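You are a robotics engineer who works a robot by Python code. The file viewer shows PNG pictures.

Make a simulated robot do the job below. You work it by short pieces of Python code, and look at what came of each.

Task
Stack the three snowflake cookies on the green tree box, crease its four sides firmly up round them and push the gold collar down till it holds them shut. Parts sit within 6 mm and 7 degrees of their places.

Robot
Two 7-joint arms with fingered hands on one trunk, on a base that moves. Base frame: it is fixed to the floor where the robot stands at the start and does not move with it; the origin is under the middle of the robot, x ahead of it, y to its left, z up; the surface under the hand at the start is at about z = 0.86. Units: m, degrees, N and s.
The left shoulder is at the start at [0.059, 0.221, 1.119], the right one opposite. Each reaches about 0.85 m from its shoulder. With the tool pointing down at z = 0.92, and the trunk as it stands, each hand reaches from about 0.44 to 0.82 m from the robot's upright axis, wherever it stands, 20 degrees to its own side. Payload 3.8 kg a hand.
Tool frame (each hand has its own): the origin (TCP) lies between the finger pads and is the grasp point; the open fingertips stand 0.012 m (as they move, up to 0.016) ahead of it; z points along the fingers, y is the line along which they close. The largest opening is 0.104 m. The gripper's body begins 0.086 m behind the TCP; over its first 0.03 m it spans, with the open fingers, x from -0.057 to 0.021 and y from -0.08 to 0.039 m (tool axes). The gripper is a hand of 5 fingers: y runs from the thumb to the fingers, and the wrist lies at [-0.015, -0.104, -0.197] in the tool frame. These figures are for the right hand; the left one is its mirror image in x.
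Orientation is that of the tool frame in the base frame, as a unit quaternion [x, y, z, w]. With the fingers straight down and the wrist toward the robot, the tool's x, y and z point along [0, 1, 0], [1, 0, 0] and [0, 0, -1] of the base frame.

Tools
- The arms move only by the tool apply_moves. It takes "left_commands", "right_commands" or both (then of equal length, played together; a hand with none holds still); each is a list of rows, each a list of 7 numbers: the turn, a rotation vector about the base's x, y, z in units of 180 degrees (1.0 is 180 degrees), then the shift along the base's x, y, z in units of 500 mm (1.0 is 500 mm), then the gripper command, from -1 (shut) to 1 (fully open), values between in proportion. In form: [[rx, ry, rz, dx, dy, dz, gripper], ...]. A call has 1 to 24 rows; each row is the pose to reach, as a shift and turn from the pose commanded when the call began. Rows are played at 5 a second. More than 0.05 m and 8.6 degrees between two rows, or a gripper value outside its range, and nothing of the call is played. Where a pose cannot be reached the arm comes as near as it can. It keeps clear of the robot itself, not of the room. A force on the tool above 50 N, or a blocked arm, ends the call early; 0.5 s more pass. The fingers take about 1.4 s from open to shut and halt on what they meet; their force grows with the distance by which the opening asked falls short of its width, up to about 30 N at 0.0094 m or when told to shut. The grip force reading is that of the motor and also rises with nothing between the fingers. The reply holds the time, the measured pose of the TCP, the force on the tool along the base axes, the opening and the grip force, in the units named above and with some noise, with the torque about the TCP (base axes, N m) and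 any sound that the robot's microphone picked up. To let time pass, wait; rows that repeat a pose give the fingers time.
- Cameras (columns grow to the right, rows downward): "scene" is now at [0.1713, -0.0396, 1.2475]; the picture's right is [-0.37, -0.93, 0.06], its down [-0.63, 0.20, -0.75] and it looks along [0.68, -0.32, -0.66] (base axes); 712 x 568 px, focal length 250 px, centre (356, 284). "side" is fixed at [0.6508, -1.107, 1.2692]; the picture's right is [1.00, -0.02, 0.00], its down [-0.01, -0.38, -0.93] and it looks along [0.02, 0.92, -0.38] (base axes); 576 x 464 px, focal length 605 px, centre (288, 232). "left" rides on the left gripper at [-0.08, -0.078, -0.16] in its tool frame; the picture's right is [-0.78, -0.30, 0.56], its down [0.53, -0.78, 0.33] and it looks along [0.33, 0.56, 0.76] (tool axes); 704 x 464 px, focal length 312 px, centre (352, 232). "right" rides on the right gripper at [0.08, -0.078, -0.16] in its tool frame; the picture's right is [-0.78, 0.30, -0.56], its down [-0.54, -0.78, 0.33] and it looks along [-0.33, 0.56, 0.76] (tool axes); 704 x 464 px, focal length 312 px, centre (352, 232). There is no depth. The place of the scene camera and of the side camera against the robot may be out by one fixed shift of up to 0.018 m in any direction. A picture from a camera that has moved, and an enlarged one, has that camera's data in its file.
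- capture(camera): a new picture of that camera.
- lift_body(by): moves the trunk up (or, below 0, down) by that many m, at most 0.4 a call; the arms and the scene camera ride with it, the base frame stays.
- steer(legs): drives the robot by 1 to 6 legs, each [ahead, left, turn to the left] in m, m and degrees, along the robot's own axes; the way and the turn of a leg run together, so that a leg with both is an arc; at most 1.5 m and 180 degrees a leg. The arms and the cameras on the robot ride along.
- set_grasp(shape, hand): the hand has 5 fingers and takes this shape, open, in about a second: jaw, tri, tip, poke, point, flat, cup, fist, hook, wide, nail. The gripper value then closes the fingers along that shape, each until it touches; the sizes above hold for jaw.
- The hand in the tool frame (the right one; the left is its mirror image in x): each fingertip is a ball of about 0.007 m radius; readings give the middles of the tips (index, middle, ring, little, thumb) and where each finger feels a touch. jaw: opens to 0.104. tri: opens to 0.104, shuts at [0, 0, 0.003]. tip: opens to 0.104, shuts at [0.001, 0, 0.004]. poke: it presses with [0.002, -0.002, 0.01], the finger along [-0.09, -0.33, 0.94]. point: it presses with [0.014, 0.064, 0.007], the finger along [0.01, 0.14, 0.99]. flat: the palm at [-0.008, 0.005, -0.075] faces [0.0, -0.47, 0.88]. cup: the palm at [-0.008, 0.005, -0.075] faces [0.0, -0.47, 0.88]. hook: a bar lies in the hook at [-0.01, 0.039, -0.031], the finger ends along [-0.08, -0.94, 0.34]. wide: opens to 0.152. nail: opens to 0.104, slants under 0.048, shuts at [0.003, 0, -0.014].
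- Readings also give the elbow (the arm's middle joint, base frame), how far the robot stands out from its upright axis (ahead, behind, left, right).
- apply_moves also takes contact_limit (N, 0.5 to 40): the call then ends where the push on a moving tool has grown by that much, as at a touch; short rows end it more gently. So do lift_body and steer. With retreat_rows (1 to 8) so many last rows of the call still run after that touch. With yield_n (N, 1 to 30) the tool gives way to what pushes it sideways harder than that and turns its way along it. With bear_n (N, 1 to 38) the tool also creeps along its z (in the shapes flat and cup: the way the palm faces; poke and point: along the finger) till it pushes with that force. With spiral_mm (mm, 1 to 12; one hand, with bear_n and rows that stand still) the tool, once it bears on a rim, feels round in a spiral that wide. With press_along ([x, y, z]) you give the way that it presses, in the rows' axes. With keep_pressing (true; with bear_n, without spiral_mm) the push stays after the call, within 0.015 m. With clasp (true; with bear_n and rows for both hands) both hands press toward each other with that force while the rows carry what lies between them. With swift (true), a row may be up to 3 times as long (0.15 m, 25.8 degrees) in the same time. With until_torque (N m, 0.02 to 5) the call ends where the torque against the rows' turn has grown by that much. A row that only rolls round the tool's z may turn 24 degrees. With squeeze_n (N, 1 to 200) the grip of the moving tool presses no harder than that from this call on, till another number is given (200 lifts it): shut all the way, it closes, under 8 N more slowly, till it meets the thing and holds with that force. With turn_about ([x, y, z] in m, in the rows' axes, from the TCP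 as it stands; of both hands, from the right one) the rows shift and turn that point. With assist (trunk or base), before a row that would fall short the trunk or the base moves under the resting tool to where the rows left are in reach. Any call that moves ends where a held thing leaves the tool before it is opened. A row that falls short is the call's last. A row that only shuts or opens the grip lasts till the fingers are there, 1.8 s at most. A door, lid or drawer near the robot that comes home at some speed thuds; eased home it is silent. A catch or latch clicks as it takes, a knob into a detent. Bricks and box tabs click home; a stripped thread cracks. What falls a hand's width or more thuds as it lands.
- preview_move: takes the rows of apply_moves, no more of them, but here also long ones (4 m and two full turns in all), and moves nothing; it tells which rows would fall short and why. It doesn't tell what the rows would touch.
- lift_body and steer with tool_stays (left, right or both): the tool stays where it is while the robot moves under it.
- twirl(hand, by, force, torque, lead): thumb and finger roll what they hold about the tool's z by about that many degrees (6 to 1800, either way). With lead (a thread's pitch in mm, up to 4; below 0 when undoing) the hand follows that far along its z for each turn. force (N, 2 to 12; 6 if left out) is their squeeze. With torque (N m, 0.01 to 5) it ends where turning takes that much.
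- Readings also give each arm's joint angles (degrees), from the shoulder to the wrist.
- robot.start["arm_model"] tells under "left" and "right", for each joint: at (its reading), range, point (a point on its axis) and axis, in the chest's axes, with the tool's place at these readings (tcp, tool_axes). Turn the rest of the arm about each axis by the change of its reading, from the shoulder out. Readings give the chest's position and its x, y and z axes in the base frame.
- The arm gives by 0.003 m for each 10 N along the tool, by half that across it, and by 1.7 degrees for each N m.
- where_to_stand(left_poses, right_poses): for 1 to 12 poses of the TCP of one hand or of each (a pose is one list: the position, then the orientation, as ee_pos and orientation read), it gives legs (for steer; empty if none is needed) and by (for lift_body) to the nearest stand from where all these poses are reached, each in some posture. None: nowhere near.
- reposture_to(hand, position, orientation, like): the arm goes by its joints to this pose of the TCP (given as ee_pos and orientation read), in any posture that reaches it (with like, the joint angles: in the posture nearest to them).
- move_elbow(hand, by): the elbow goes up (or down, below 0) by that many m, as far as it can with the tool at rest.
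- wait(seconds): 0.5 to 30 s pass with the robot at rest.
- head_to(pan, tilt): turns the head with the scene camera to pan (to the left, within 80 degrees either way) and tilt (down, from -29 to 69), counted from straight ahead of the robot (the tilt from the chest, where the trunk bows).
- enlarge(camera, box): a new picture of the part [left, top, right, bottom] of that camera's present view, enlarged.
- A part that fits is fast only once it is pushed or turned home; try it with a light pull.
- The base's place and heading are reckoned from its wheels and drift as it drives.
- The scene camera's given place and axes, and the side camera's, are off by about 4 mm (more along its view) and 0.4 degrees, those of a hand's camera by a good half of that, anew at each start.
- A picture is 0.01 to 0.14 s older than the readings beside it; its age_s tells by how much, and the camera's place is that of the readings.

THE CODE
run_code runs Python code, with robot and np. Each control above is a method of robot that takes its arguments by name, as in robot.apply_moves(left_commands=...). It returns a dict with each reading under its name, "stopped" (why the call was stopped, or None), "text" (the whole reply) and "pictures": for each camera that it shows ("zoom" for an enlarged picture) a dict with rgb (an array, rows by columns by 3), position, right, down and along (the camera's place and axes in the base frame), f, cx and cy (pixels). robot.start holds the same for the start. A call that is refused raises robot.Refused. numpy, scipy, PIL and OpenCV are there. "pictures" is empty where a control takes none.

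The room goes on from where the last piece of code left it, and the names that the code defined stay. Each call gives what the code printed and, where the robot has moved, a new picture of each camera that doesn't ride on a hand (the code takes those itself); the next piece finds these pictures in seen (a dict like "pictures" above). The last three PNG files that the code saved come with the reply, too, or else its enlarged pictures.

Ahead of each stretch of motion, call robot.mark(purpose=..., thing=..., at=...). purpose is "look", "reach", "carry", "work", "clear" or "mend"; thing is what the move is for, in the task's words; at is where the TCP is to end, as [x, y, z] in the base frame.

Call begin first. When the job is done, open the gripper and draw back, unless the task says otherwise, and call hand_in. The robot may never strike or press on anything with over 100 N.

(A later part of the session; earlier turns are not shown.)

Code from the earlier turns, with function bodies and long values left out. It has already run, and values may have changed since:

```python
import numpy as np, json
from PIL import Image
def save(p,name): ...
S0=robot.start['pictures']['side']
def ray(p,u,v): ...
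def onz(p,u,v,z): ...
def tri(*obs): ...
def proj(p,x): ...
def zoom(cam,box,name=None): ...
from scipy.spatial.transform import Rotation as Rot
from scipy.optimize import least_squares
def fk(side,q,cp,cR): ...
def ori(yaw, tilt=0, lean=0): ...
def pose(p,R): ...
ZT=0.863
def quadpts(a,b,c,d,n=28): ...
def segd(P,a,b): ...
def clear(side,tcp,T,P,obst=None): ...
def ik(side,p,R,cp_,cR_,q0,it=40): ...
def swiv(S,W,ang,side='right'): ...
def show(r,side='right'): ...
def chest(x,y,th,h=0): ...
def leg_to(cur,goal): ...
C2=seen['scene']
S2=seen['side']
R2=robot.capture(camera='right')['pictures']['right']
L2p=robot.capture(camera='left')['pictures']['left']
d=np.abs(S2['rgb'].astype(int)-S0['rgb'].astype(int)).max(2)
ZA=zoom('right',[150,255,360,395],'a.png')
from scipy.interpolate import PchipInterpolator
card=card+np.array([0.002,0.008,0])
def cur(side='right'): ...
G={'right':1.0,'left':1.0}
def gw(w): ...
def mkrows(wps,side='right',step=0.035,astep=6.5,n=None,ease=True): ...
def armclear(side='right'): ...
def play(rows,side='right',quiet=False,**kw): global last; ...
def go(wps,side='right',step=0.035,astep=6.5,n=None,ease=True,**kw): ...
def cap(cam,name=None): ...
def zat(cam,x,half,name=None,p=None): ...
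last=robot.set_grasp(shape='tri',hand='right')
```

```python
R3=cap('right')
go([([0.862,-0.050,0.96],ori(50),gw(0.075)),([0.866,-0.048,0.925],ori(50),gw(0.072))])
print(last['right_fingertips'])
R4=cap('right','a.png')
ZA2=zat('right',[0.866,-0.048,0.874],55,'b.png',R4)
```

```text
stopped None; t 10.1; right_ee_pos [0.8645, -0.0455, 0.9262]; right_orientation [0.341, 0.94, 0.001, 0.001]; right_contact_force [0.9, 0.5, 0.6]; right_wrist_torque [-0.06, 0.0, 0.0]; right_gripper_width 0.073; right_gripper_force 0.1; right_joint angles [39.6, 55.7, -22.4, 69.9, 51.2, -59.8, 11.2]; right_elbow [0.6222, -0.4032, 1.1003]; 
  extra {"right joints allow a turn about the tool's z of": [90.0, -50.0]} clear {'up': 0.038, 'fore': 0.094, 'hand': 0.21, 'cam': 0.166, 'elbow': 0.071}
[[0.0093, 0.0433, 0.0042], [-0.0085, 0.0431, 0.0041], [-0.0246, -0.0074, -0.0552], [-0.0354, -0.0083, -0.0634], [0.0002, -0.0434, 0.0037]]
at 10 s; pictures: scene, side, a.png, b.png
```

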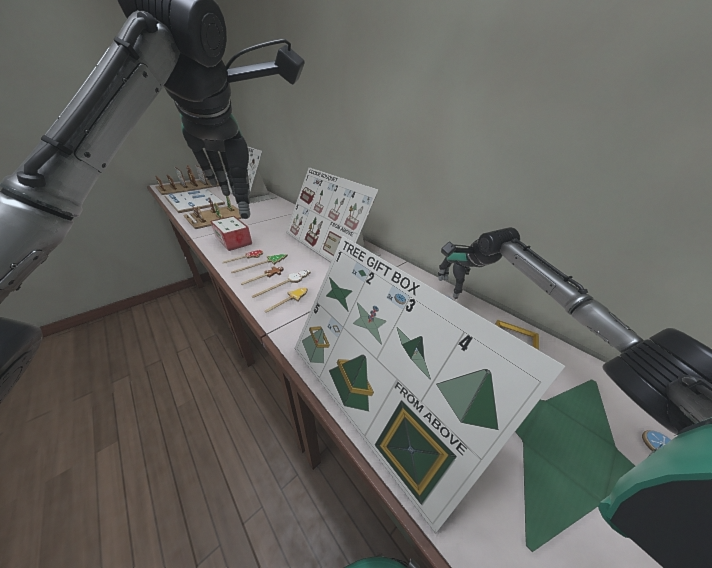

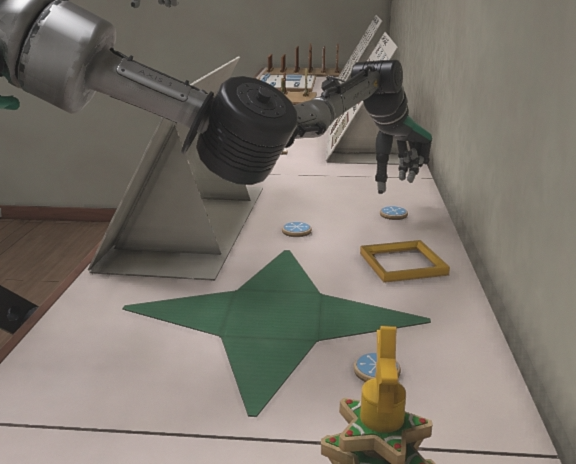

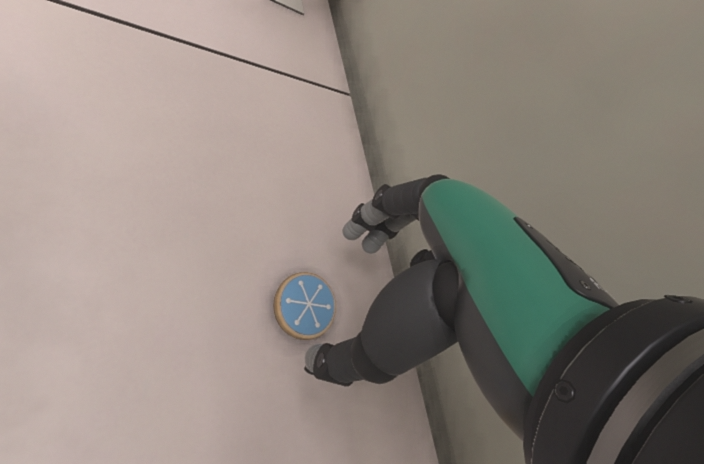

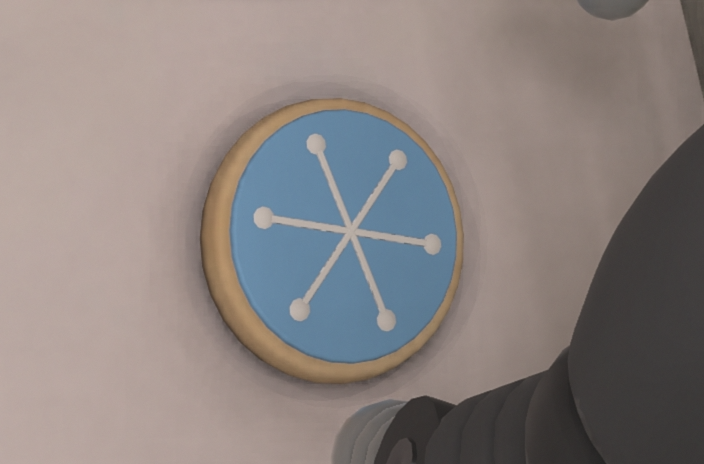

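```python
import cv2
def campose(p,side='right'):
    m=1 if side=='right' else -1
    # tool pose from the camera's data
    Rc=np.array([p['right'],p['down'],p['along']]).T
    Rt=Rc@RCT[side].T
    return np.array(p['position'])-Rt@np.array([m*0.08,-0.078,-0.16])-Rt@PCT[side],Rt
RCT={};PCT={}
for sd in('right','left'):
    p=robot.start['pictures'][sd];Rt=Rot.from_quat(robot.start[sd+'_orientation']).as_matrix()
    RCT[sd]=Rt.T@np.array([p['right'],p['down'],p['along']]).T;PCT[sd]=np.zeros(3)
    print(Rt.T@(p['position']-np.array(robot.start[sd+'_ee_pos'])))
for i in range(3): print(campose(cap('right'))[0])
def blue(p,x,rad=0.035):
    im=p['rgb'].astype(int);m=((im[...,2]-im[...,0])>25).astype(np.uint8)
    m=cv2.morphologyEx(m,cv2.MORPH_CLOSE,np.ones((5,5),np.uint8))
    cs,_=cv2.findContours(m,cv2.RETR_EXTERNAL,cv2.CHAIN_APPROX_NONE);uv=proj(p,x)
    cs=[c for c in cs if len(c)>20]
    m2=np.zeros_like(m);rp=rad*p['f']/np.linalg.norm(np.array(x)-p['position'])
    pts_=np.vstack([c[:,0] for c in cs if np.linalg.norm(c[:,0].mean(0)-uv)<rp])
    h=cv2.convexHull(pts_);cv2.fillConvexPoly(m2,h,1)
    c=cv2.findContours(m2,cv2.RETR_EXTERNAL,cv2.CHAIN_APPROX_NONE)[0][0][:,0]+0.5
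    W=np.array([onz(p,u,v,x[2]) for u,v in c])[:,:2]
    f=least_squares(lambda a:np.linalg.norm(W-a[:2],axis=1)-a[2],[*W.mean(0),0.02],loss='soft_l1',f_scale=0.0005)
    return f.x
def flake(p,c,arms,z):
    c0=onz(p,*c,z);D=[onz(p,*a,z)-c0 for a in arms]
    return c0,np.degrees(np.angle(np.mean([np.exp(6j*np.arctan2(d[1],d[0])) for d in D]))/6)%60,np.mean([np.linalg.norm(d) for d in D])
for z in (0.868,0.872,0.876):
    print(z,flake(ZA2,(351,231),[(432,244),(397,159),(316,144),(263,217),(300,310),(387,320)],z),flake(ZA,(519,104),[(543,116),(539,88),(515,77),(495,93),(499,121),(523,133)],z),blue(R3,[0.866,-0.048,z]))
print(tri((ZA2,351,231),(ZA,519,104)))
```

```text
[ 0.0813 -0.0799 -0.1595]
[-0.081  -0.0777 -0.1594]
[ 0.8645 -0.0472  0.9257]
[ 0.8645 -0.0472  0.9257]
[ 0.8645 -0.0472  0.9257]
0.868 (array([ 0.8687, -0.0474,  0.868 ]), np.float64(39.12442134186151), np.float64(0.01699902419396161)) (array([ 0.8694, -0.0467,  0.868 ]), np.float64(38.744809048343434), np.float64(0.016919375777774637)) [ 0.8677 -0.048   0.0214]
0.872 (array([ 0.8665, -0.0476,  0.872 ]), np.float64(39.12442134186146), np.float64(0.01668625465957409)) (array([ 0.8674, -0.0476,  0.872 ]), np.float64(38.744809048343406), np.float64(0.016798176810885104)) [ 0.866  -0.0485  0.0211]
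0.876 (array([ 0.8644, -0.0477,  0.876 ]), np.float64(39.12442134186149), np.float64(0.016373485125186545)) (array([ 0.8655, -0.0485,  0.876 ]), np.float64(38.74480904834339), np.float64(0.01667697784399562)) [ 0.8643 -0.049   0.0209]
(array([ 0.8677, -0.0474,  0.8707]), [0.0004, 0.0004])
at 10 s; pictures: none, as the robot has not moved
```

```python
def cur(side='right'):
    return campose(cap(side),side)
robot.mark(purpose='reach',thing='snowflake cookie',at=[0.867,-0.0476,0.874])
go([([0.867,-0.0476,0.892],ori(50),gw(0.068))],step=0.015,quiet=True)
print(cur()[0])
go([([0.867,-0.0476,0.868],ori(50),None)],step=0.003,ease=False,contact_limit=2.5)
print(cur()[0],last['right_fingertips']);print(last['text'])
R5=cap('right','a.png')
```

```text
[ 0.865  -0.0475  0.8934]
stopped stopped in row 9 (right hand): the force on the tool changed by as much as was asked; the commanded pose now lies on the row's line, as far along as the tool got; t 14.3; right_ee_pos [0.8687, -0.0479, 0.8727]; right_orientation [0.342, 0.94, -0.001, 0.0]; right_contact_force [1.1, 0.6, 1.3]; right_wrist_torque [0.05, -0.1, 0.0]; right_gripper_width 0.0696; right_gripper_force 0.0; right_joint angles [38.2, 52.0, -23.4, 63.1, 50.2, -53.7, 8.2]; right_elbow [0.6131, -0.3966, 1.0849]; 
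  extra {'right_touch': [None, [-0.0123, 0.0412, 0.012], None, None, None], "right joints allow a turn about the tool's z of": [90.0, -40.0], 'stopped in row 9 (right hand)': "the force on the tool changed by as much as was asked; the commanded pose now lies on the row's line, as far along as the tool got"} clear {'up': 0.031, 'fore': 0.088, 'hand': 0.224, 'cam': 0.191, 'elbow': 0.063}
[ 0.868  -0.0488  0.8733] [[0.0091, 0.0408, 0.0035], [-0.0081, 0.0415, 0.0036], [-0.0246, -0.0074, -0.0552], [-0.0368, -0.0082, -0.0606], [0.0002, -0.042, 0.0024]]
t: 14.3
left_ee_pos: [0.4124, 0.1827, 1.2207]
left_orientation: [0.221, 0.975, -0.002, -0.001]
left_contact_force: [1.1, -0.2, -0.2]
left_wrist_torque: [0.03, 0.01, -0.05]
left_gripper_width: 0.1035
left_gripper_force: 0.0
left_shape: jaw
left_fingertips: [[-0.0056, 0.0578, 0.0026], [0.0104, 0.0591, 0.0046], [0.0282, 0.0597, -0.0006], [0.0428, 0.0567, -0.0192], [-0.0002, -0.0594, 0.0013]]
left_joint angles: [87.5, -0.8, -41.6, 67.9, 29.7, -104.8, 40.0]
left_elbow: [0.1029, 0.0279, 1.2153]
right_ee_pos: [0.8687, -0.0479, 0.8727]
right_orientation: [0.342, 0.94, -0.001, 0.0]
right_contact_force: [1.1, 0.6, 1.3]
right_wrist_torque: [0.05, -0.1, 0.0]
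right_gripper_width: 0.0696
right_gripper_force: 0.0
right_shape: tri
right_fingertips: [[0.0091, 0.0408, 0.0035], [-0.0081, 0.0415, 0.0036], [-0.0246, -0.0074, -0.0552], [-0.0368, -0.0082, -0.0606], [0.0002, -0.042, 0.0024]]
right_touch: [-, [-0.0123, 0.0412, 0.012], -, -, -]
right_joint angles: [38.2, 52.0, -23.4, 63.1, 50.2, -53.7, 8.2]
right_elbow: [0.6131, -0.3966, 1.0849]
right joints allow a turn about the tool's z of: [90.0, -40.0]
trunk travel left (down, up): [-0.3, 0.156]
robot x, y, heading: [0.1434, -0.35, 64.4]
stands out: [0.672, 0.32, 0.343, 0.591]
chest position: [0.1395, -0.3603, 1.2297]
chest axes: [[0.429, 0.9009, -0.0655], [-0.9028, 0.43, 0.0], [0.0281, 0.0591, 0.9979]]
head pan, tilt: [-21.9, 32.3]
stopped in row 9 (right hand): the force on the tool changed by as much as was asked; the commanded pose now lies on the row's line, as far along as the tool got
at 14 s; pictures: scene, side, a.png
```

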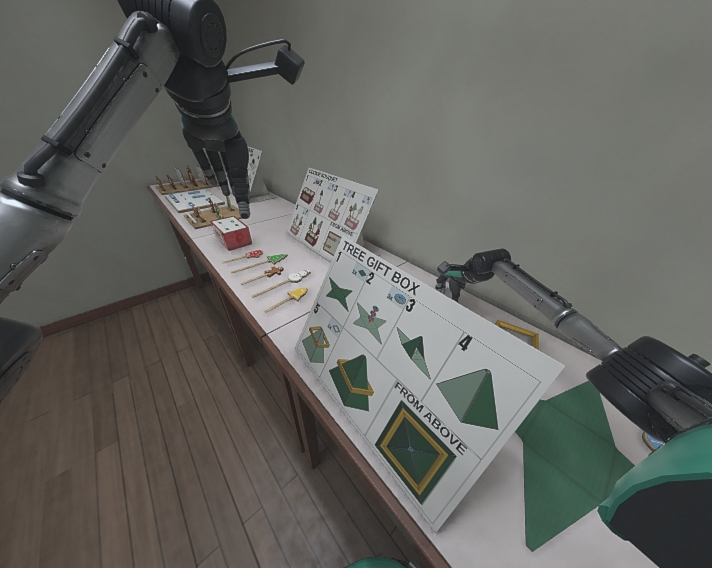

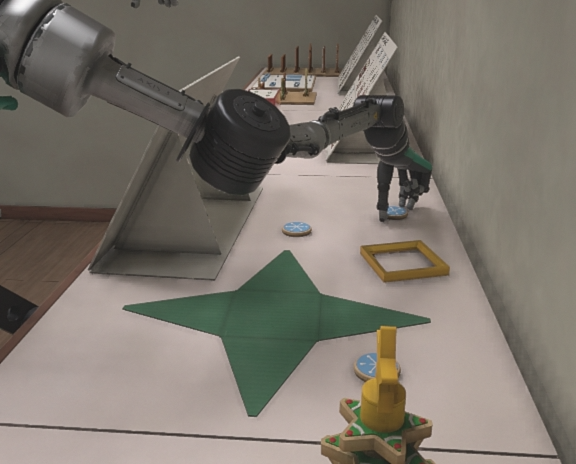

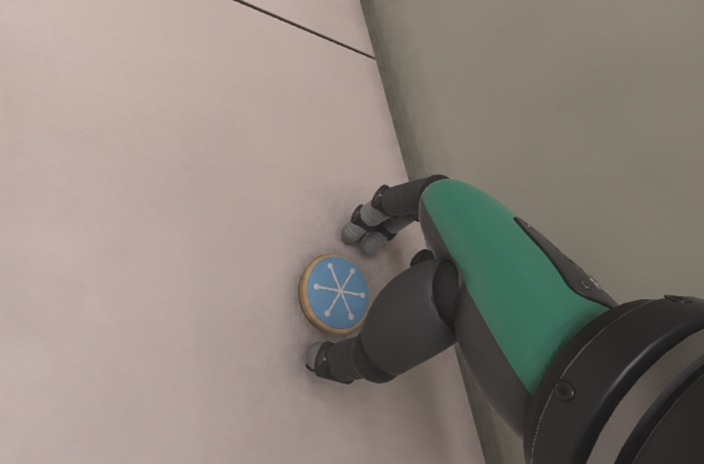

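```python
ZT=0.861
r=play([[0,0,0,0,0,0.0003/0.5,-1]],squeeze_n=6)
print(r['right_fingertips'])
robot.mark(purpose='carry',thing='snowflake cookie',at=[0.647,-0.405,0.876])
p,R=cur()
go([(p+[-0.004,-0.004,0.04],None,None)],step=0.012)
R6=cap('right','a.png');T6=campose(R6)
ZA3=zat('right',T6[0],50,'b.png',R6)
```

```text
stopped None; t 15.9; right_ee_pos [0.8682, -0.0479, 0.8722]; right_orientation [0.342, 0.94, -0.002, -0.001]; right_contact_force [-0.8, -0.9, 1.3]; right_wrist_torque [0.07, -0.03, 0.03]; right_gripper_width 0.0447; right_gripper_force 6.1; right_joint angles [38.1, 52.0, -23.4, 63.2, 50.3, -53.7, 8.2]; right_elbow [0.6131, -0.3966, 1.0849]; 
  extra {'right_touch': [[0.0083, 0.0245, 0.0052], [-0.0082, 0.0215, 0.0054], None, None, [-0.0013, -0.0278, 0.0026]], "right joints allow a turn about the tool's z of": [90.0, -40.0]} clear {'up': 0.031, 'fore': 0.088, 'hand': 0.223, 'cam': 0.19, 'elbow': 0.063}
[[0.0091, 0.0264, 0.0041], [-0.0098, 0.0275, 0.004], [-0.025, -0.007, -0.0564], [-0.0354, -0.0079, -0.0634], [-0.0006, -0.0322, 0.0027]]
stopped None; t 17.5; right_ee_pos [0.8655, -0.0512, 0.9121]; right_orientation [0.342, 0.94, -0.002, -0.001]; right_contact_force [-0.1, -0.5, -0.8]; right_wrist_torque [0.02, 0.03, 0.01]; right_gripper_width 0.0442; right_gripper_force 5.8; right_joint angles [38.0, 55.5, -21.7, 69.3, 51.3, -58.8, 10.6]; right_elbow [0.6195, -0.4131, 1.0977]; 
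  extra {'right_touch': [[0.0071, 0.0217, 0.0043], [-0.0069, 0.0226, 0.0041], None, None, [-0.0011, -0.0278, 0.0035]], "right joints allow a turn about the tool's z of": [90.0, -50.0]} clear {'up': 0.04, 'fore': 0.096, 'hand': 0.214, 'cam': 0.172, 'elbow': 0.073}
at 18 s; pictures: scene, side, a.png, b.png
```

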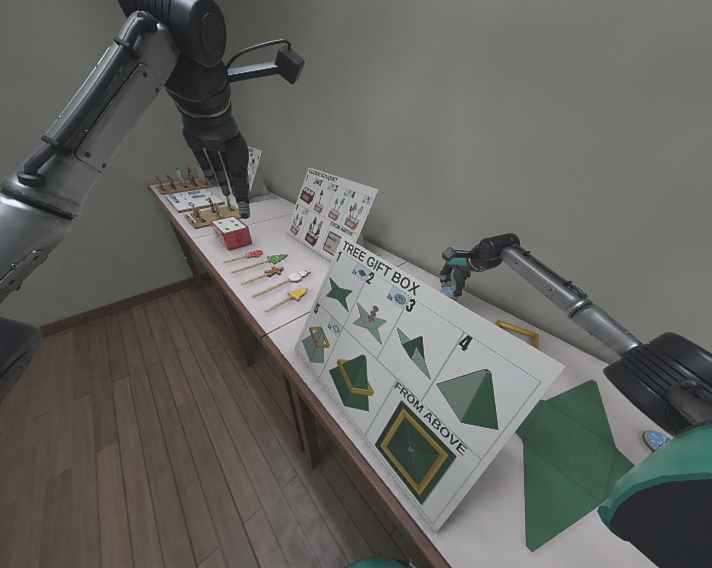

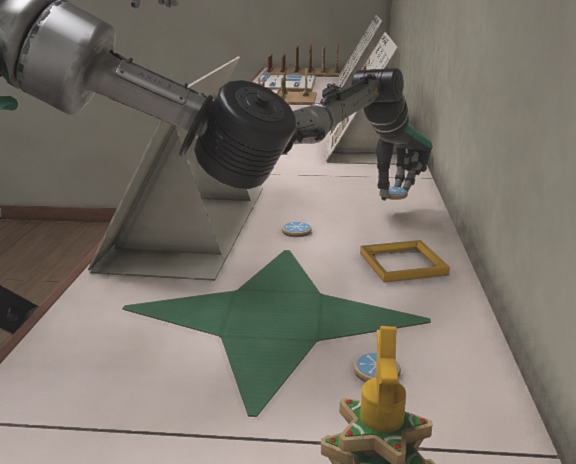

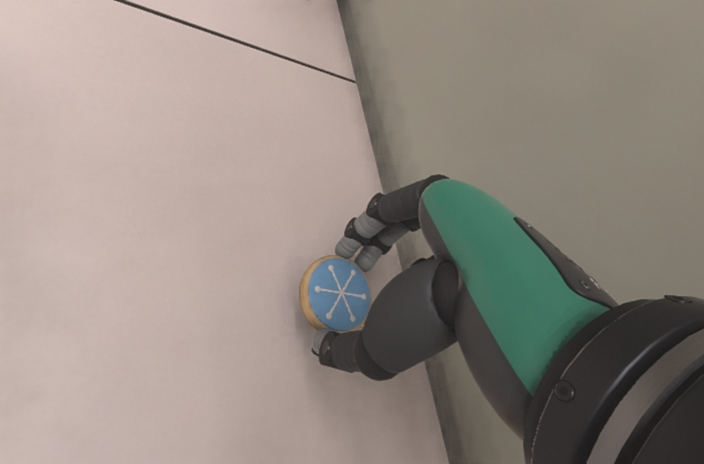

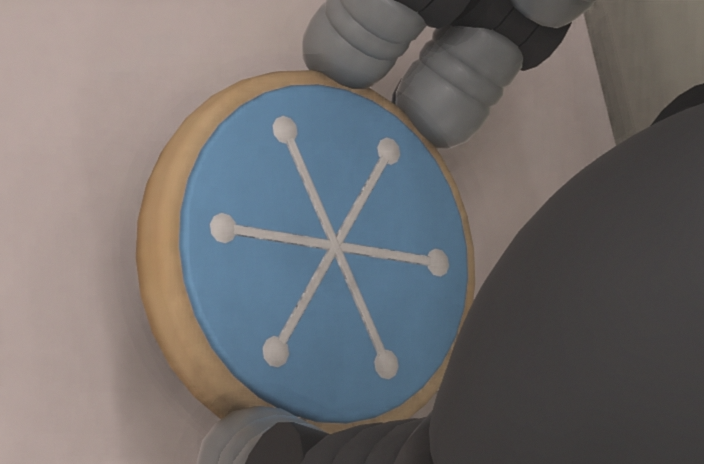

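```python
def inhand(p,c,arms,side='right'):
    t,R=campose(p,side)
    def res(a):
        Rr=R@Rot.from_rotvec([a[3],a[4],0]).as_matrix()@Rot.from_euler('z',a[5]).as_matrix();x=t+R@a[:3]
        o=[proj(p,x)-c]
        for i,uv in enumerate(arms):
            an=-i*np.pi/3;o.append(proj(p,x+Rr@np.array([np.cos(an),np.sin(an),0])*0.0167)-uv)
        return np.ravel(o)
    f=min((least_squares(res,[0,0,0.002,0,0,a0]) for a0 in np.arange(0,6.2,1.0)),key=lambda f:f.cost)
    a=f.x;Rr=R@Rot.from_euler('z',a[5]).as_matrix()
    return a[:3],np.degrees(a[3:5]),np.degrees(np.arctan2(Rr[1,0],Rr[0,0]))%60,f.cost
ih=inhand(ZA3,(336,245),[(437,262),(388,151),(284,129),(222,228),(275,351),(386,364)]);print(ih)
go([([0.80,-0.16,0.965],ori(55),None),([0.69,-0.36,0.965],ori(63),None),([0.65,-0.405,0.935],ori(65),None)])
R7=cap('right','a.png')
ZA4=zat('right',[0.647,-0.405,0.863],125,'b.png',R7)
```

```text
(array([ 0.0013, -0.0024,  0.0015]), array([-0.0622, -0.0968]), np.float64(40.14636317080607), np.float64(1.5866322099404198))
stopped None; t 21.2; right_ee_pos [0.6488, -0.407, 0.9331]; right_orientation [0.219, 0.976, 0.004, -0.003]; right_contact_force [0.5, 1.1, -0.6]; right_wrist_torque [0.0, -0.03, -0.02]; right_gripper_width 0.0439; right_gripper_force 6.0; right_joint angles [55.2, 146.8, -101.4, 135.1, 142.8, -13.0, -62.9]; right_elbow [0.4414, -0.6609, 1.3639]; 
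  extra {'right_touch': [[0.0072, 0.0213, 0.0046], [-0.0076, 0.0219, 0.0042], None, None, [0.0005, -0.0274, 0.003]], "right joints allow a turn about the tool's z of": [20.0, -180.0]} clear {'up': 0.15, 'fore': 0.172, 'hand': 0.159, 'cam': 0.111, 'elbow': 0.35}
at 21 s; pictures: scene, side, a.png, b.png
```

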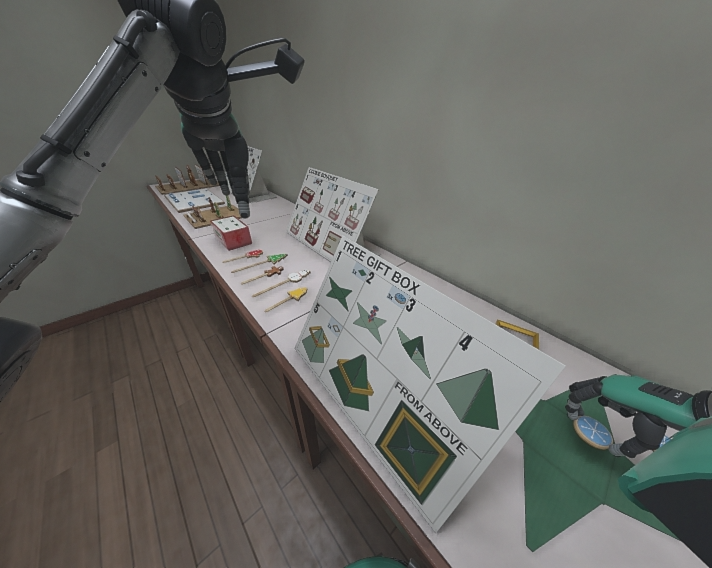

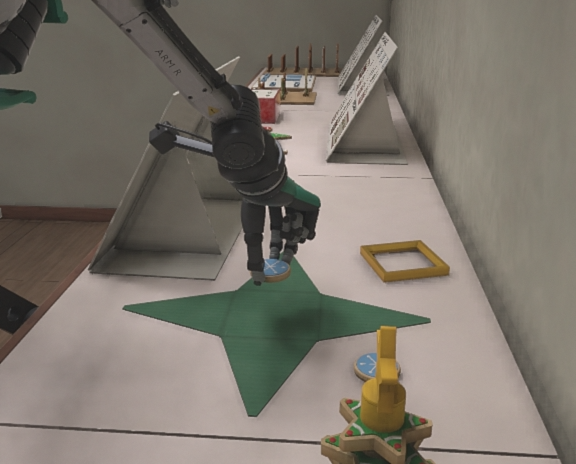

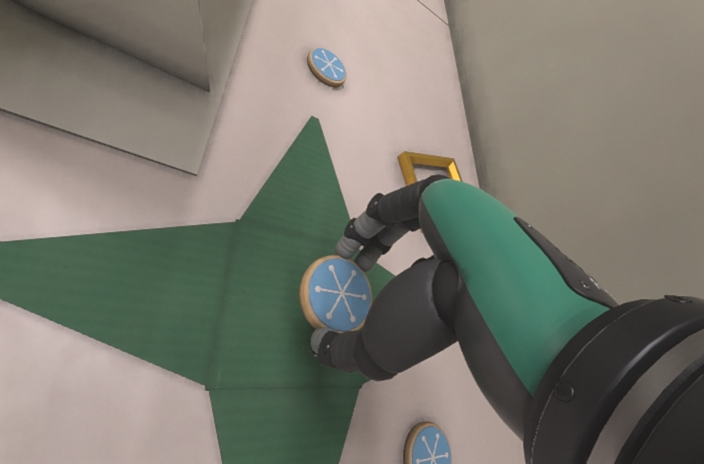

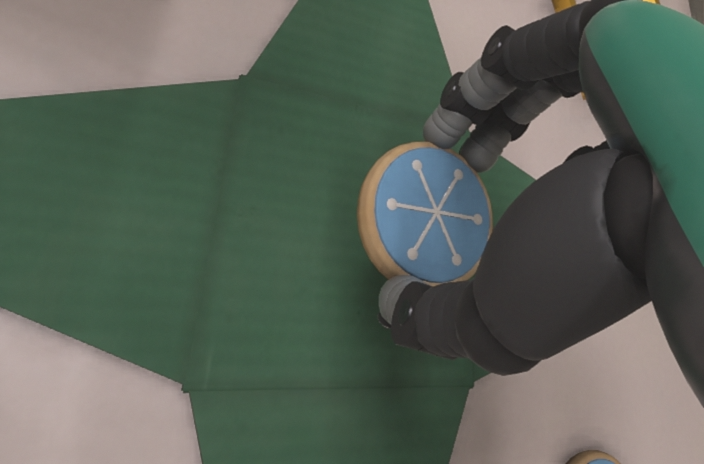

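```python
zb=0.863
NL,NR,FR=[onz(ZA4,*a,zb) for a in ((241,76),(184,391),(473,386))]
print(NL,NR,FR,np.linalg.norm(NL-NR),np.linalg.norm(FR-NR))
BC=(NL+FR)/2;print(BC,np.degrees(np.arctan2(*(FR-NR)[1::-1])),np.degrees(np.arctan2(*(NL-NR)[1::-1]))-90)
print('tipL',onz(R7,315,117,zb),'ck1',onz(R7,329,64,0.871),'ck3',onz(R7,432,457,0.871))
print(cur()[0])
```

```text
[ 0.5967 -0.3413  0.863 ] [ 0.5857 -0.4584  0.863 ] [ 0.7031 -0.4693  0.863 ] 0.11764404056982375 0.11787244271182377
[ 0.6499 -0.4053  0.863 ] -5.287961009569982 -5.354868099929661
tipL [ 0.6684 -0.2093  0.863 ] ck1 [ 0.6846 -0.1314  0.871 ] ck3 [ 0.7627 -0.5273  0.871 ]
[ 0.6478 -0.4074  0.9331]
at 21 s; pictures: none, as the robot has not moved
```

```python
robot.mark(purpose='carry',thing='snowflake cookie',at=[0.652,-0.404,0.874])
go([([0.652,-0.4037,0.886],ori(64.6),None)],step=0.018)
R8=cap('right','a.png');print(campose(R8)[0])
for nm,x in (('NL',NL),('NR',NR),('FR',FR)): print(nm,proj(R8,x))
ZA5=zoom('right',[150,130,520,464],'b.png')
```

```text
stopped None; t 22.3; right_ee_pos [0.653, -0.4001, 0.8859]; right_orientation [0.218, 0.976, 0.0, -0.001]; right_contact_force [0.1, -0.3, -0.3]; right_wrist_torque [-0.01, -0.01, 0.02]; right_gripper_width 0.0425; right_gripper_force 5.6; right_joint angles [57.3, 138.0, -108.1, 131.1, 139.5, -6.3, -63.2]; right_elbow [0.477, -0.6617, 1.3356]; 
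  extra {'right_touch': [[0.0087, 0.021, 0.0032], [-0.0066, 0.0216, 0.004], None, None, [-0.0011, -0.0284, 0.0032]], "right joints allow a turn about the tool's z of": [40.0, -190.0]} clear {'up': 0.149, 'fore': 0.174, 'hand': 0.133, 'cam': 0.118, 'elbow': 0.33}
[ 0.652  -0.4016  0.8863]
NL [249.3972 199.4018]
NR [213.6265 407.1846]
FR [395.955  399.5593]
at 22 s; pictures: scene, side, a.png, b.png
```

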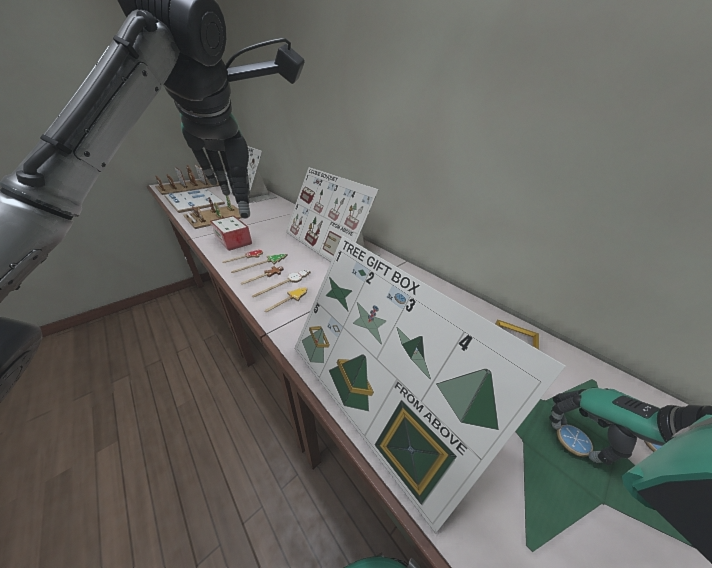

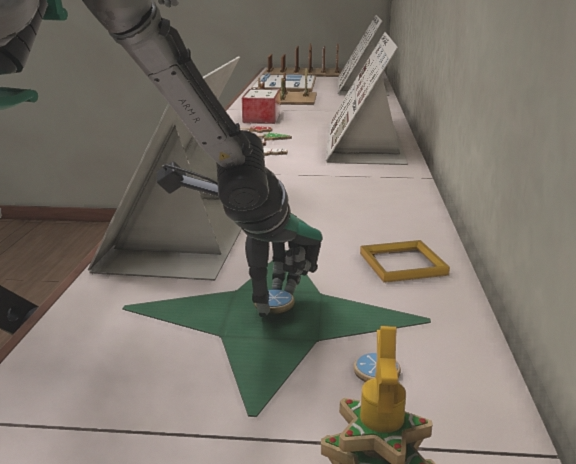

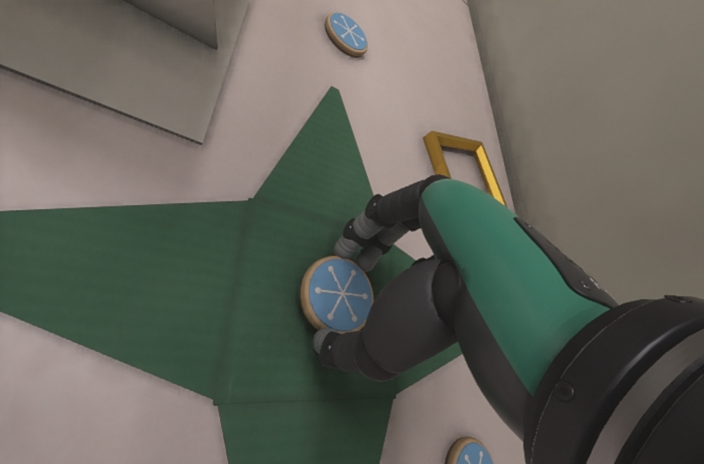

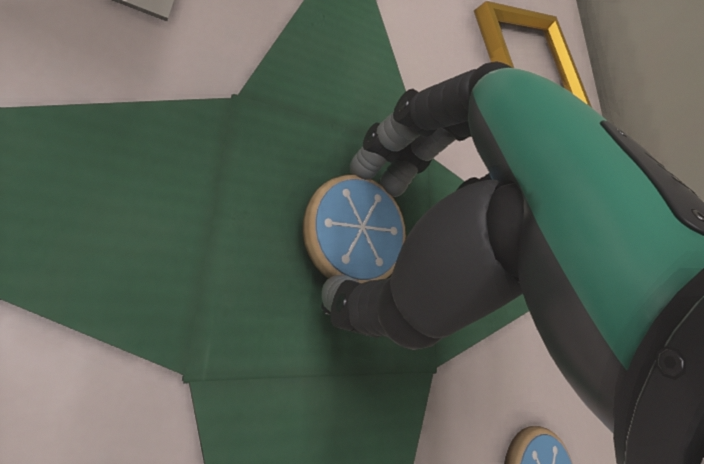

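```python
NL,NR,FR=[onz(ZA5,*a,zb) for a in ((234,96),(185,380),(436,371))]
BC=(NL+FR)/2;t,R=campose(ZA5)
ih=inhand(ZA5,(362,227),[(394,231),(378,198),(346,192),(329,222),(346,259),(379,262)])
ck=t+R@ih[0];print(BC,ck,ih,np.linalg.norm(NL-NR),np.linalg.norm(FR-NR))
d=BC-ck;print(d)
rows=[[0,0,0,d[0]/.5*min(1,i/2),d[1]/.5*min(1,i/2),-0.0025*i/.5,-1] for i in range(1,8)]
r=play(rows,contact_limit=2.5)
```

```text
[ 0.65   -0.4043  0.863 ] [ 0.6494 -0.4037  0.8865] (array([ 0.0014, -0.003 , -0.0001]), array([ 1.5026, -0.9541]), np.float64(55.88331934732712), np.float64(0.4993101867948965)) 0.11642171226556092 0.11724189343514818
[ 0.0006 -0.0006 -0.0235]
stopped stopped in row 7 (right hand): the force on the tool changed by as much as was asked; the commanded pose now lies on the row's line, as far along as the tool got; t 24.2; right_ee_pos [0.653, -0.401, 0.8743]; right_orientation [0.218, 0.976, 0.001, -0.001]; right_contact_force [0.3, 0.5, -0.5]; right_wrist_torque [0.02, 0.01, 0.01]; right_gripper_width 0.0425; right_gripper_force 6.8; right_joint angles [58.6, 136.0, -110.2, 129.7, 138.6, -5.1, -63.2]; right_elbow [0.4874, -0.6604, 1.3248]; 
  extra {'right_touch': [[0.0077, 0.0212, 0.0049], [-0.0068, 0.0212, 0.0036], None, None, [0.0004, -0.0271, 0.0028]], "right joints allow a turn about the tool's z of": [40.0, -190.0], 'stopped in row 7 (right hand)': "the force on the tool changed by as much as was asked; the commanded pose now lies on the row's line, as far along as the tool got"} clear {'up': 0.149, 'fore': 0.177, 'hand': 0.127, 'cam': 0.121, 'elbow': 0.325}
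at 24 s; pictures: scene, side
```

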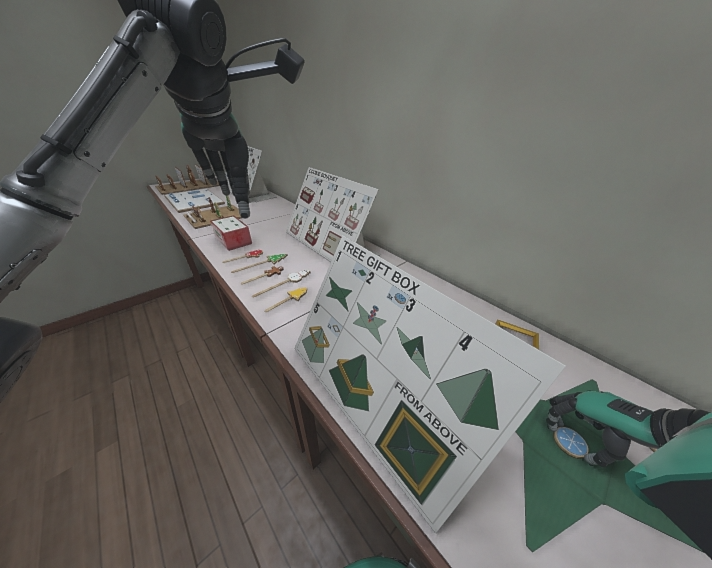

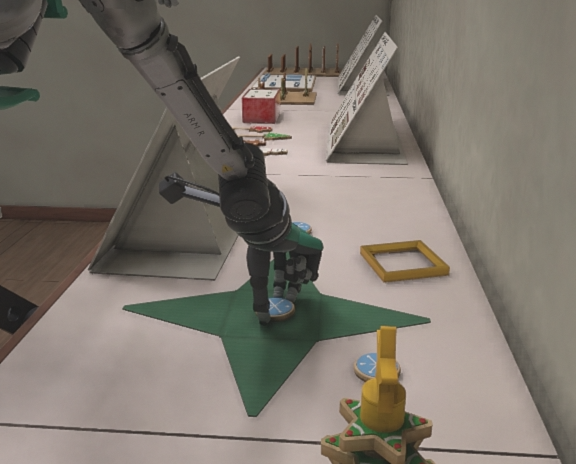

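```python
robot.mark(purpose='clear',thing='snowflake cookie',at=[0.653,-0.401,0.92])
play([[0,0,0,0,0,0,gw(0.066)]],quiet=True)
p,R=cur()
robot.mark(purpose='reach',thing='snowflake cookie',at=[0.687,-0.127,0.874])
go([(p+[0.001,0.002,0.03],None,None),([0.695,-0.32,0.935],ori(78),None),([0.695,-0.18,0.935],ori(84),None),([0.688,-0.128,0.915],ori(85),gw(0.07))])
R9=cap('right','a.png')
ZA6=zat('right',[0.687,-0.127,0.871],50,'b.png',R9)
print(blue(ZA6,[0.687,-0.127,0.871]))
Z7=zoom('side',[205,270,345,360],'c.png')
```

```text
stopped None; t 28.6; right_ee_pos [0.6886, -0.1314, 0.9151]; right_orientation [0.042, 0.999, 0.001, 0.003]; right_contact_force [0.2, -0.6, 0.0]; right_wrist_torque [0.01, -0.01, -0.03]; right_gripper_width 0.07; right_gripper_force 0.0; right_joint angles [-14.2, 114.7, -17.8, 111.4, 113.7, -11.5, -14.2]; right_elbow [0.628, -0.4774, 1.3246]; 
  extra {"right joints allow a turn about the tool's z of": [10.0, -170.0]} clear {'up': 0.127, 'fore': 0.106, 'hand': 0.114, 'cam': 0.055, 'elbow': 0.199}
[ 0.6857 -0.1249  0.0221]
at 29 s; pictures: scene, side, a.png, b.png, c.png
```

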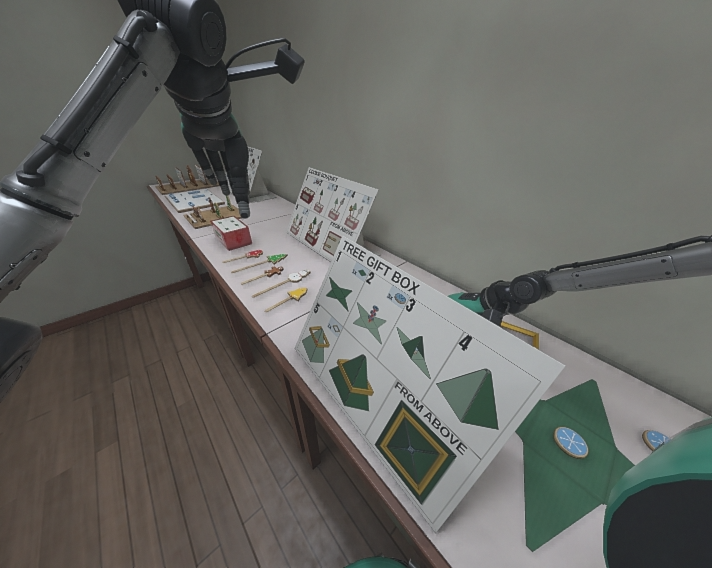

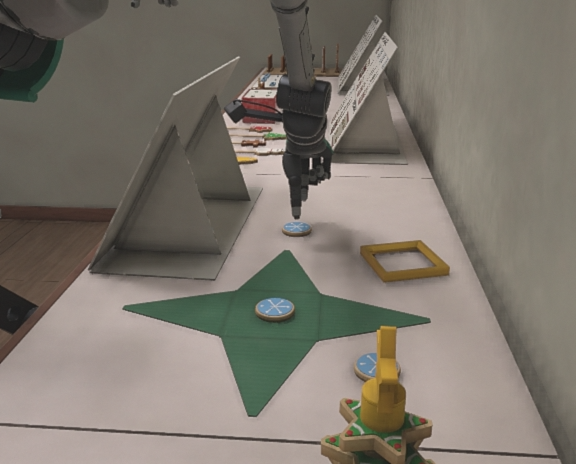

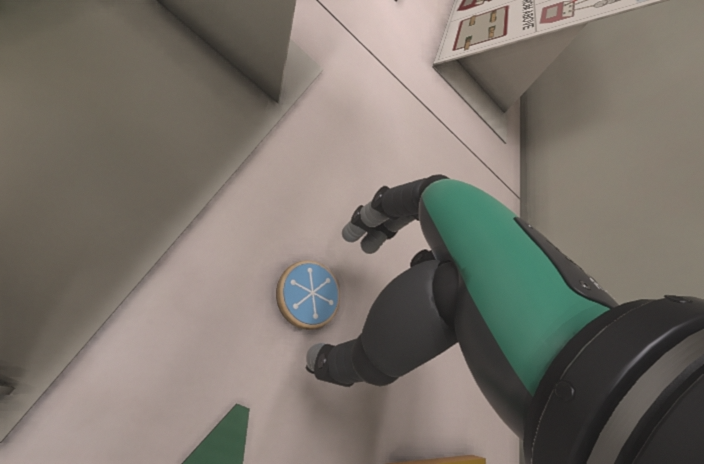

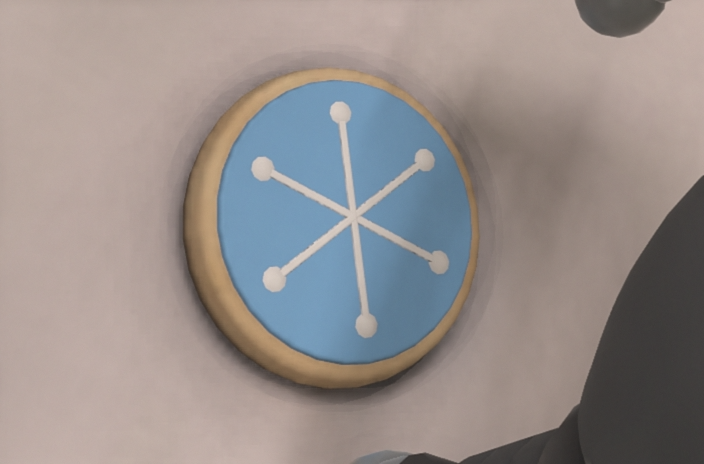

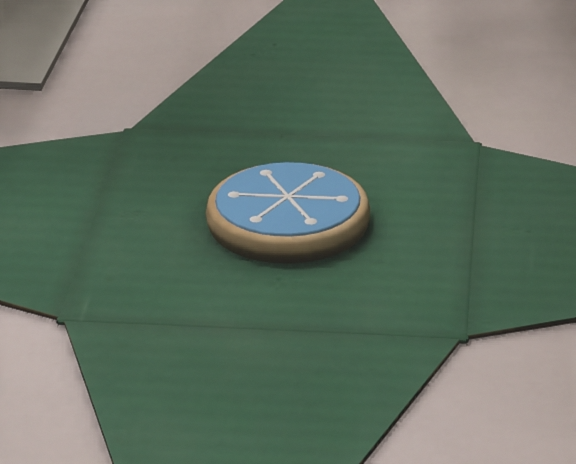

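```python
cs_=np.array([onz(Z7,*a,0.868) for a in ((127,129),(479,143),(465,342),(59,322))]);print(np.linalg.norm(cs_-np.roll(cs_,1,0),axis=1),cs_.mean(0),onz(Z7,288,196,0.868+0.0098))
print(flake(ZA6,(353,214),[(439,262),(424,160),(340,112),(262,168),(273,279),(366,325)],0.871))
ih=inhand(ZA6,(353,214),[(439,262),(424,160),(340,112),(262,168),(273,279),(366,325)]);t,R=campose(ZA6);print(t+R@ih[0])
c1=onz(ZA6,353,214,0.8712);tg_=c1-ori(85)@np.array([0.001,-0.002,0])
go([([tg_[0],tg_[1],0.885],ori(85),gw(0.066))],step=0.015,quiet=True)
p,R=cur();print(p,tg_)
d=(tg_-p)*0.7
r=play([[0,0,0,d[0]/.5*min(1,i/2),d[1]/.5*min(1,i/2),-0.0025*i/.5,G['right']] for i in range(1,8)],contact_limit=2.0)
```

```text
[0.1234 0.121  0.1241 0.1211] [ 0.647  -0.4123  0.868 ] [ 0.6488 -0.4098  0.8778]
(array([ 0.6858, -0.1242,  0.871 ]), np.float64(57.116037939704526), np.float64(0.016801428269471463))
[ 0.6854 -0.1249  0.8722]
[ 0.687  -0.1229  0.8839] [ 0.6869 -0.1224  0.8712]
stopped stopped in row 7 (right hand): the force on the tool changed by as much as was asked; the commanded pose now lies on the row's line, as far along as the tool got; t 31.6; right_ee_pos [0.6874, -0.1187, 0.8727]; right_orientation [0.041, 0.999, 0.001, -0.003]; right_contact_force [0.0, -0.4, -0.3]; right_wrist_torque [0.04, 0.0, -0.05]; right_gripper_width 0.0662; right_gripper_force 0.0; right_joint angles [-32.2, 113.8, -5.4, 106.4, 112.4, -7.0, -13.1]; right_elbow [0.6366, -0.4494, 1.3013]; 
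  extra {'right_touch': [None, [-0.013, 0.0399, 0.0115], None, None, None], "right joints allow a turn about the tool's z of": [0.0, -70.0], 'stopped in row 7 (right hand)': "the force on the tool changed by as much as was asked; the commanded pose now lies on the row's line, as far along as the tool got"} clear {'up': 0.112, 'fore': 0.103, 'hand': 0.095, 'cam': 0.065, 'elbow': 0.172}
at 32 s; pictures: scene, side
```

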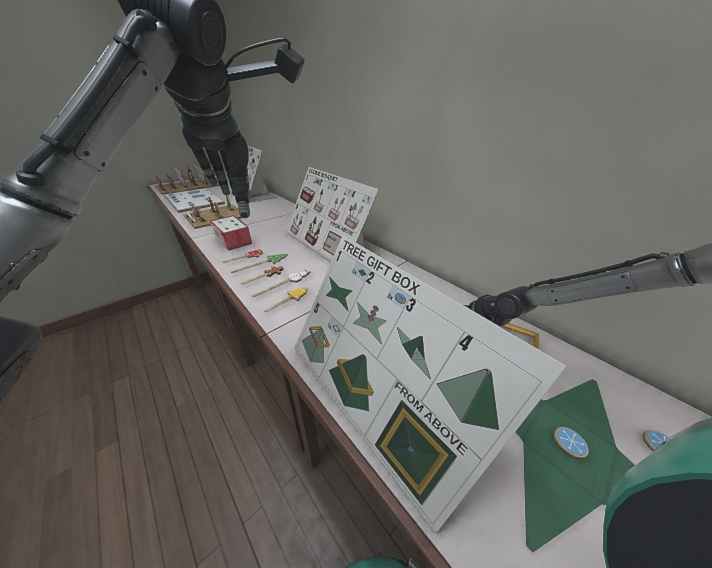

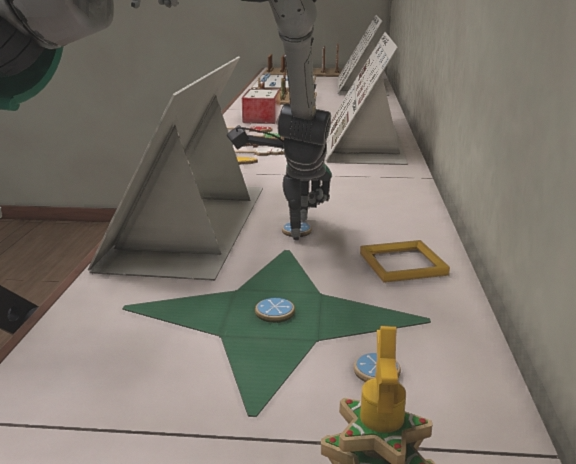

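```python
r=play([[0,0,0,0,-0.001/.5,0.0002/0.5,-1]],squeeze_n=6)
robot.mark(purpose='carry',thing='snowflake cookie',at=[0.651,-0.403,0.884])
p,R=cur()
go([(p+[0.001,-0.002,0.025],None,None),([0.692,-0.19,0.925],ori(84),None),([0.68,-0.34,0.925],ori(83),None),([0.651,-0.402,0.912],ori(82.5),None)],step=0.03)
R10=cap('right','a.png');print(campose(R10)[0])
ZA7=zoom('right',[150,130,520,464],'b.png')
```

```text
stopped None; t 33.0; right_ee_pos [0.6861, -0.121, 0.8706]; right_orientation [0.041, 0.999, 0.001, -0.003]; right_contact_force [-0.4, -0.6, 2.0]; right_wrist_torque [-0.09, 0.02, 0.04]; right_gripper_width 0.046; right_gripper_force 6.0; right_joint angles [-31.6, 113.7, -6.0, 106.7, 112.3, -7.0, -13.2]; right_elbow [0.636, -0.4564, 1.3014]; 
  extra {'right_touch': [[0.0061, 0.0238, 0.0044], [-0.0071, 0.0244, 0.0042], None, None, [0.0001, -0.0286, 0.0057]], "right joints allow a turn about the tool's z of": [0.0, -80.0]} clear {'up': 0.113, 'fore': 0.103, 'hand': 0.095, 'cam': 0.063, 'elbow': 0.173}
stopped None; t 36.1; right_ee_pos [0.6507, -0.401, 0.9129]; right_orientation [0.064, 0.998, 0.001, 0.0]; right_contact_force [0.6, 0.3, 0.6]; right_wrist_torque [-0.01, -0.01, 0.0]; right_gripper_width 0.0444; right_gripper_force 5.9; right_joint angles [63.1, 140.6, -104.1, 127.2, 140.8, -26.1, -76.7]; right_elbow [0.4652, -0.6712, 1.3232]; 
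  extra {'right_touch': [[0.0069, 0.0234, 0.0039], [-0.0059, 0.0237, 0.0036], None, None, [0.0, -0.0244, 0.0038]], "right joints allow a turn about the tool's z of": [50.0, -170.0]} clear {'up': 0.151, 'fore': 0.19, 'hand': 0.153, 'cam': 0.146, 'elbow': 0.338}
[ 0.6507 -0.4011  0.9135]
at 36 s; pictures: scene, side, a.png, b.png
```

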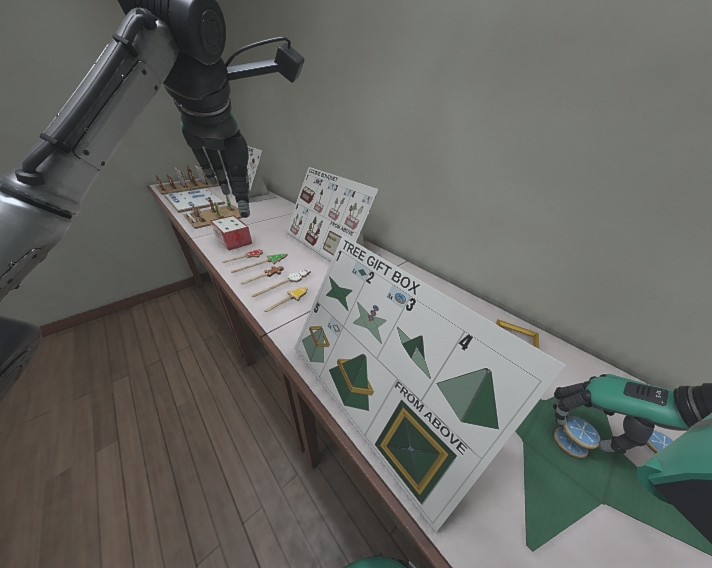

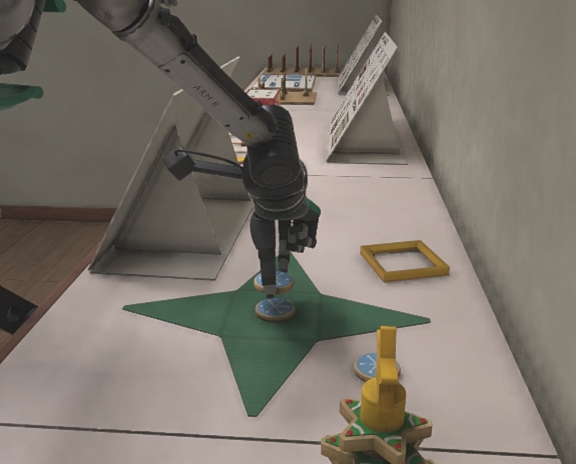

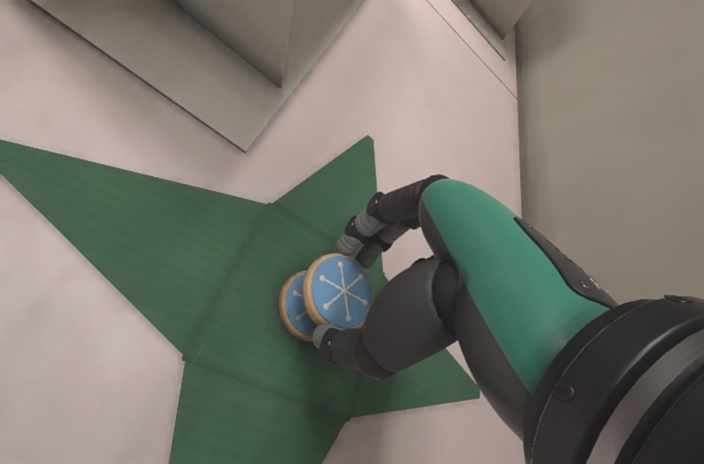

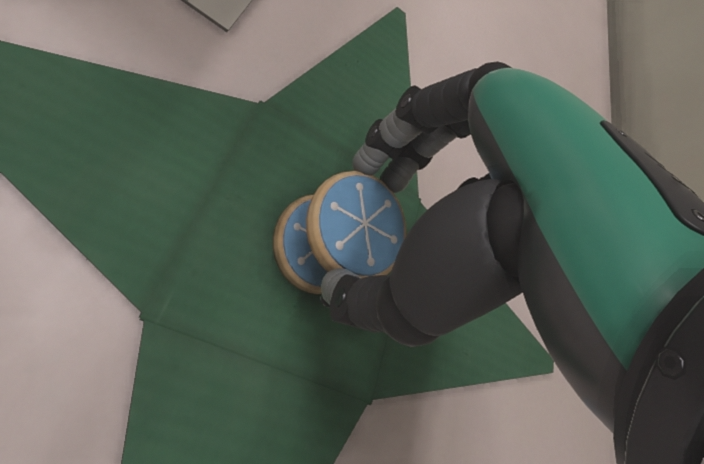

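```python
NL,NR,FR=[onz(ZA7,*a,zb) for a in ((261,102),(142,319),(370,403))]
BC=(NL+FR)/2;t,R=campose(ZA7)
ih=inhand(ZA7,(365,223),[(394,239),(388,204),(360,187),(335,206),(340,245),(371,262)])
ck=t+R@ih[0];print(BC,ck,ih,np.linalg.norm(NL-NR),np.linalg.norm(FR-NR))
a1=onz(ZA7,297,227,0.873);a2=onz(ZA7,302,260,0.873);m=(a1+a2)/2;n_=np.array([-(a2-a1)[1],(a2-a1)[0],0]);n_/=np.linalg.norm(n_);print('lower',m+n_*0.0145,np.linalg.norm(a1-a2))
d=(BC+m+n_*0.0145)/2-ck;print(d)
play([[0,0,0,d[0]/.5*min(1,i/2),d[1]/.5*min(1,i/2),-0.007*i/.5,-1] for i in range(1,4)],quiet=True)
r=play([[0,0,0,0,0,-0.002*i/.5,-1] for i in range(1,8)],contact_limit=2.0)
Z7=zoom('side',[225,270,325,350],'c.png');R11=cap('right');ZA8=zat('right',BC,80,'b.png',R11)
```

```text
[ 0.6498 -0.4039  0.863 ] [ 0.6511 -0.401   0.9113] (array([-0.0003,  0.0002,  0.0021]), array([0.0967, 0.5338]), np.float64(54.40250918659573), np.float64(0.35116488431958853)) 0.11785902689527095 0.11680319020694502
lower [ 0.6514 -0.4019  0.873 ] 0.01619789946494046
[-0.0005 -0.0019 -0.0433]
stopped stopped in row 6 (right hand): the force on the tool changed by as much as was asked; the commanded pose now lies on the row's line, as far along as the tool got; t 38.8; right_ee_pos [0.6519, -0.4054, 0.8831]; right_orientation [0.063, 0.998, 0.001, -0.001]; right_contact_force [0.1, 0.3, 0.2]; right_wrist_torque [-0.01, 0.02, 0.01]; right_gripper_width 0.0446; right_gripper_force 6.1; right_joint angles [66.2, 137.3, -109.8, 124.4, 139.7, -23.9, -78.9]; right_elbow [0.4783, -0.6754, 1.3079]; 
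  extra {'right_touch': [[0.0071, 0.0231, 0.0039], [-0.0052, 0.0238, 0.0044], None, None, [0.0006, -0.0245, 0.0029]], "right joints allow a turn about the tool's z of": [60.0, -170.0], 'stopped in row 6 (right hand)': "the force on the tool changed by as much as was asked; the commanded pose now lies on the row's line, as far along as the tool got"} clear {'up': 0.15, 'fore': 0.198, 'hand': 0.138, 'cam': 0.156, 'elbow': 0.329}
at 39 s; pictures: scene, side, c.png, b.png
```

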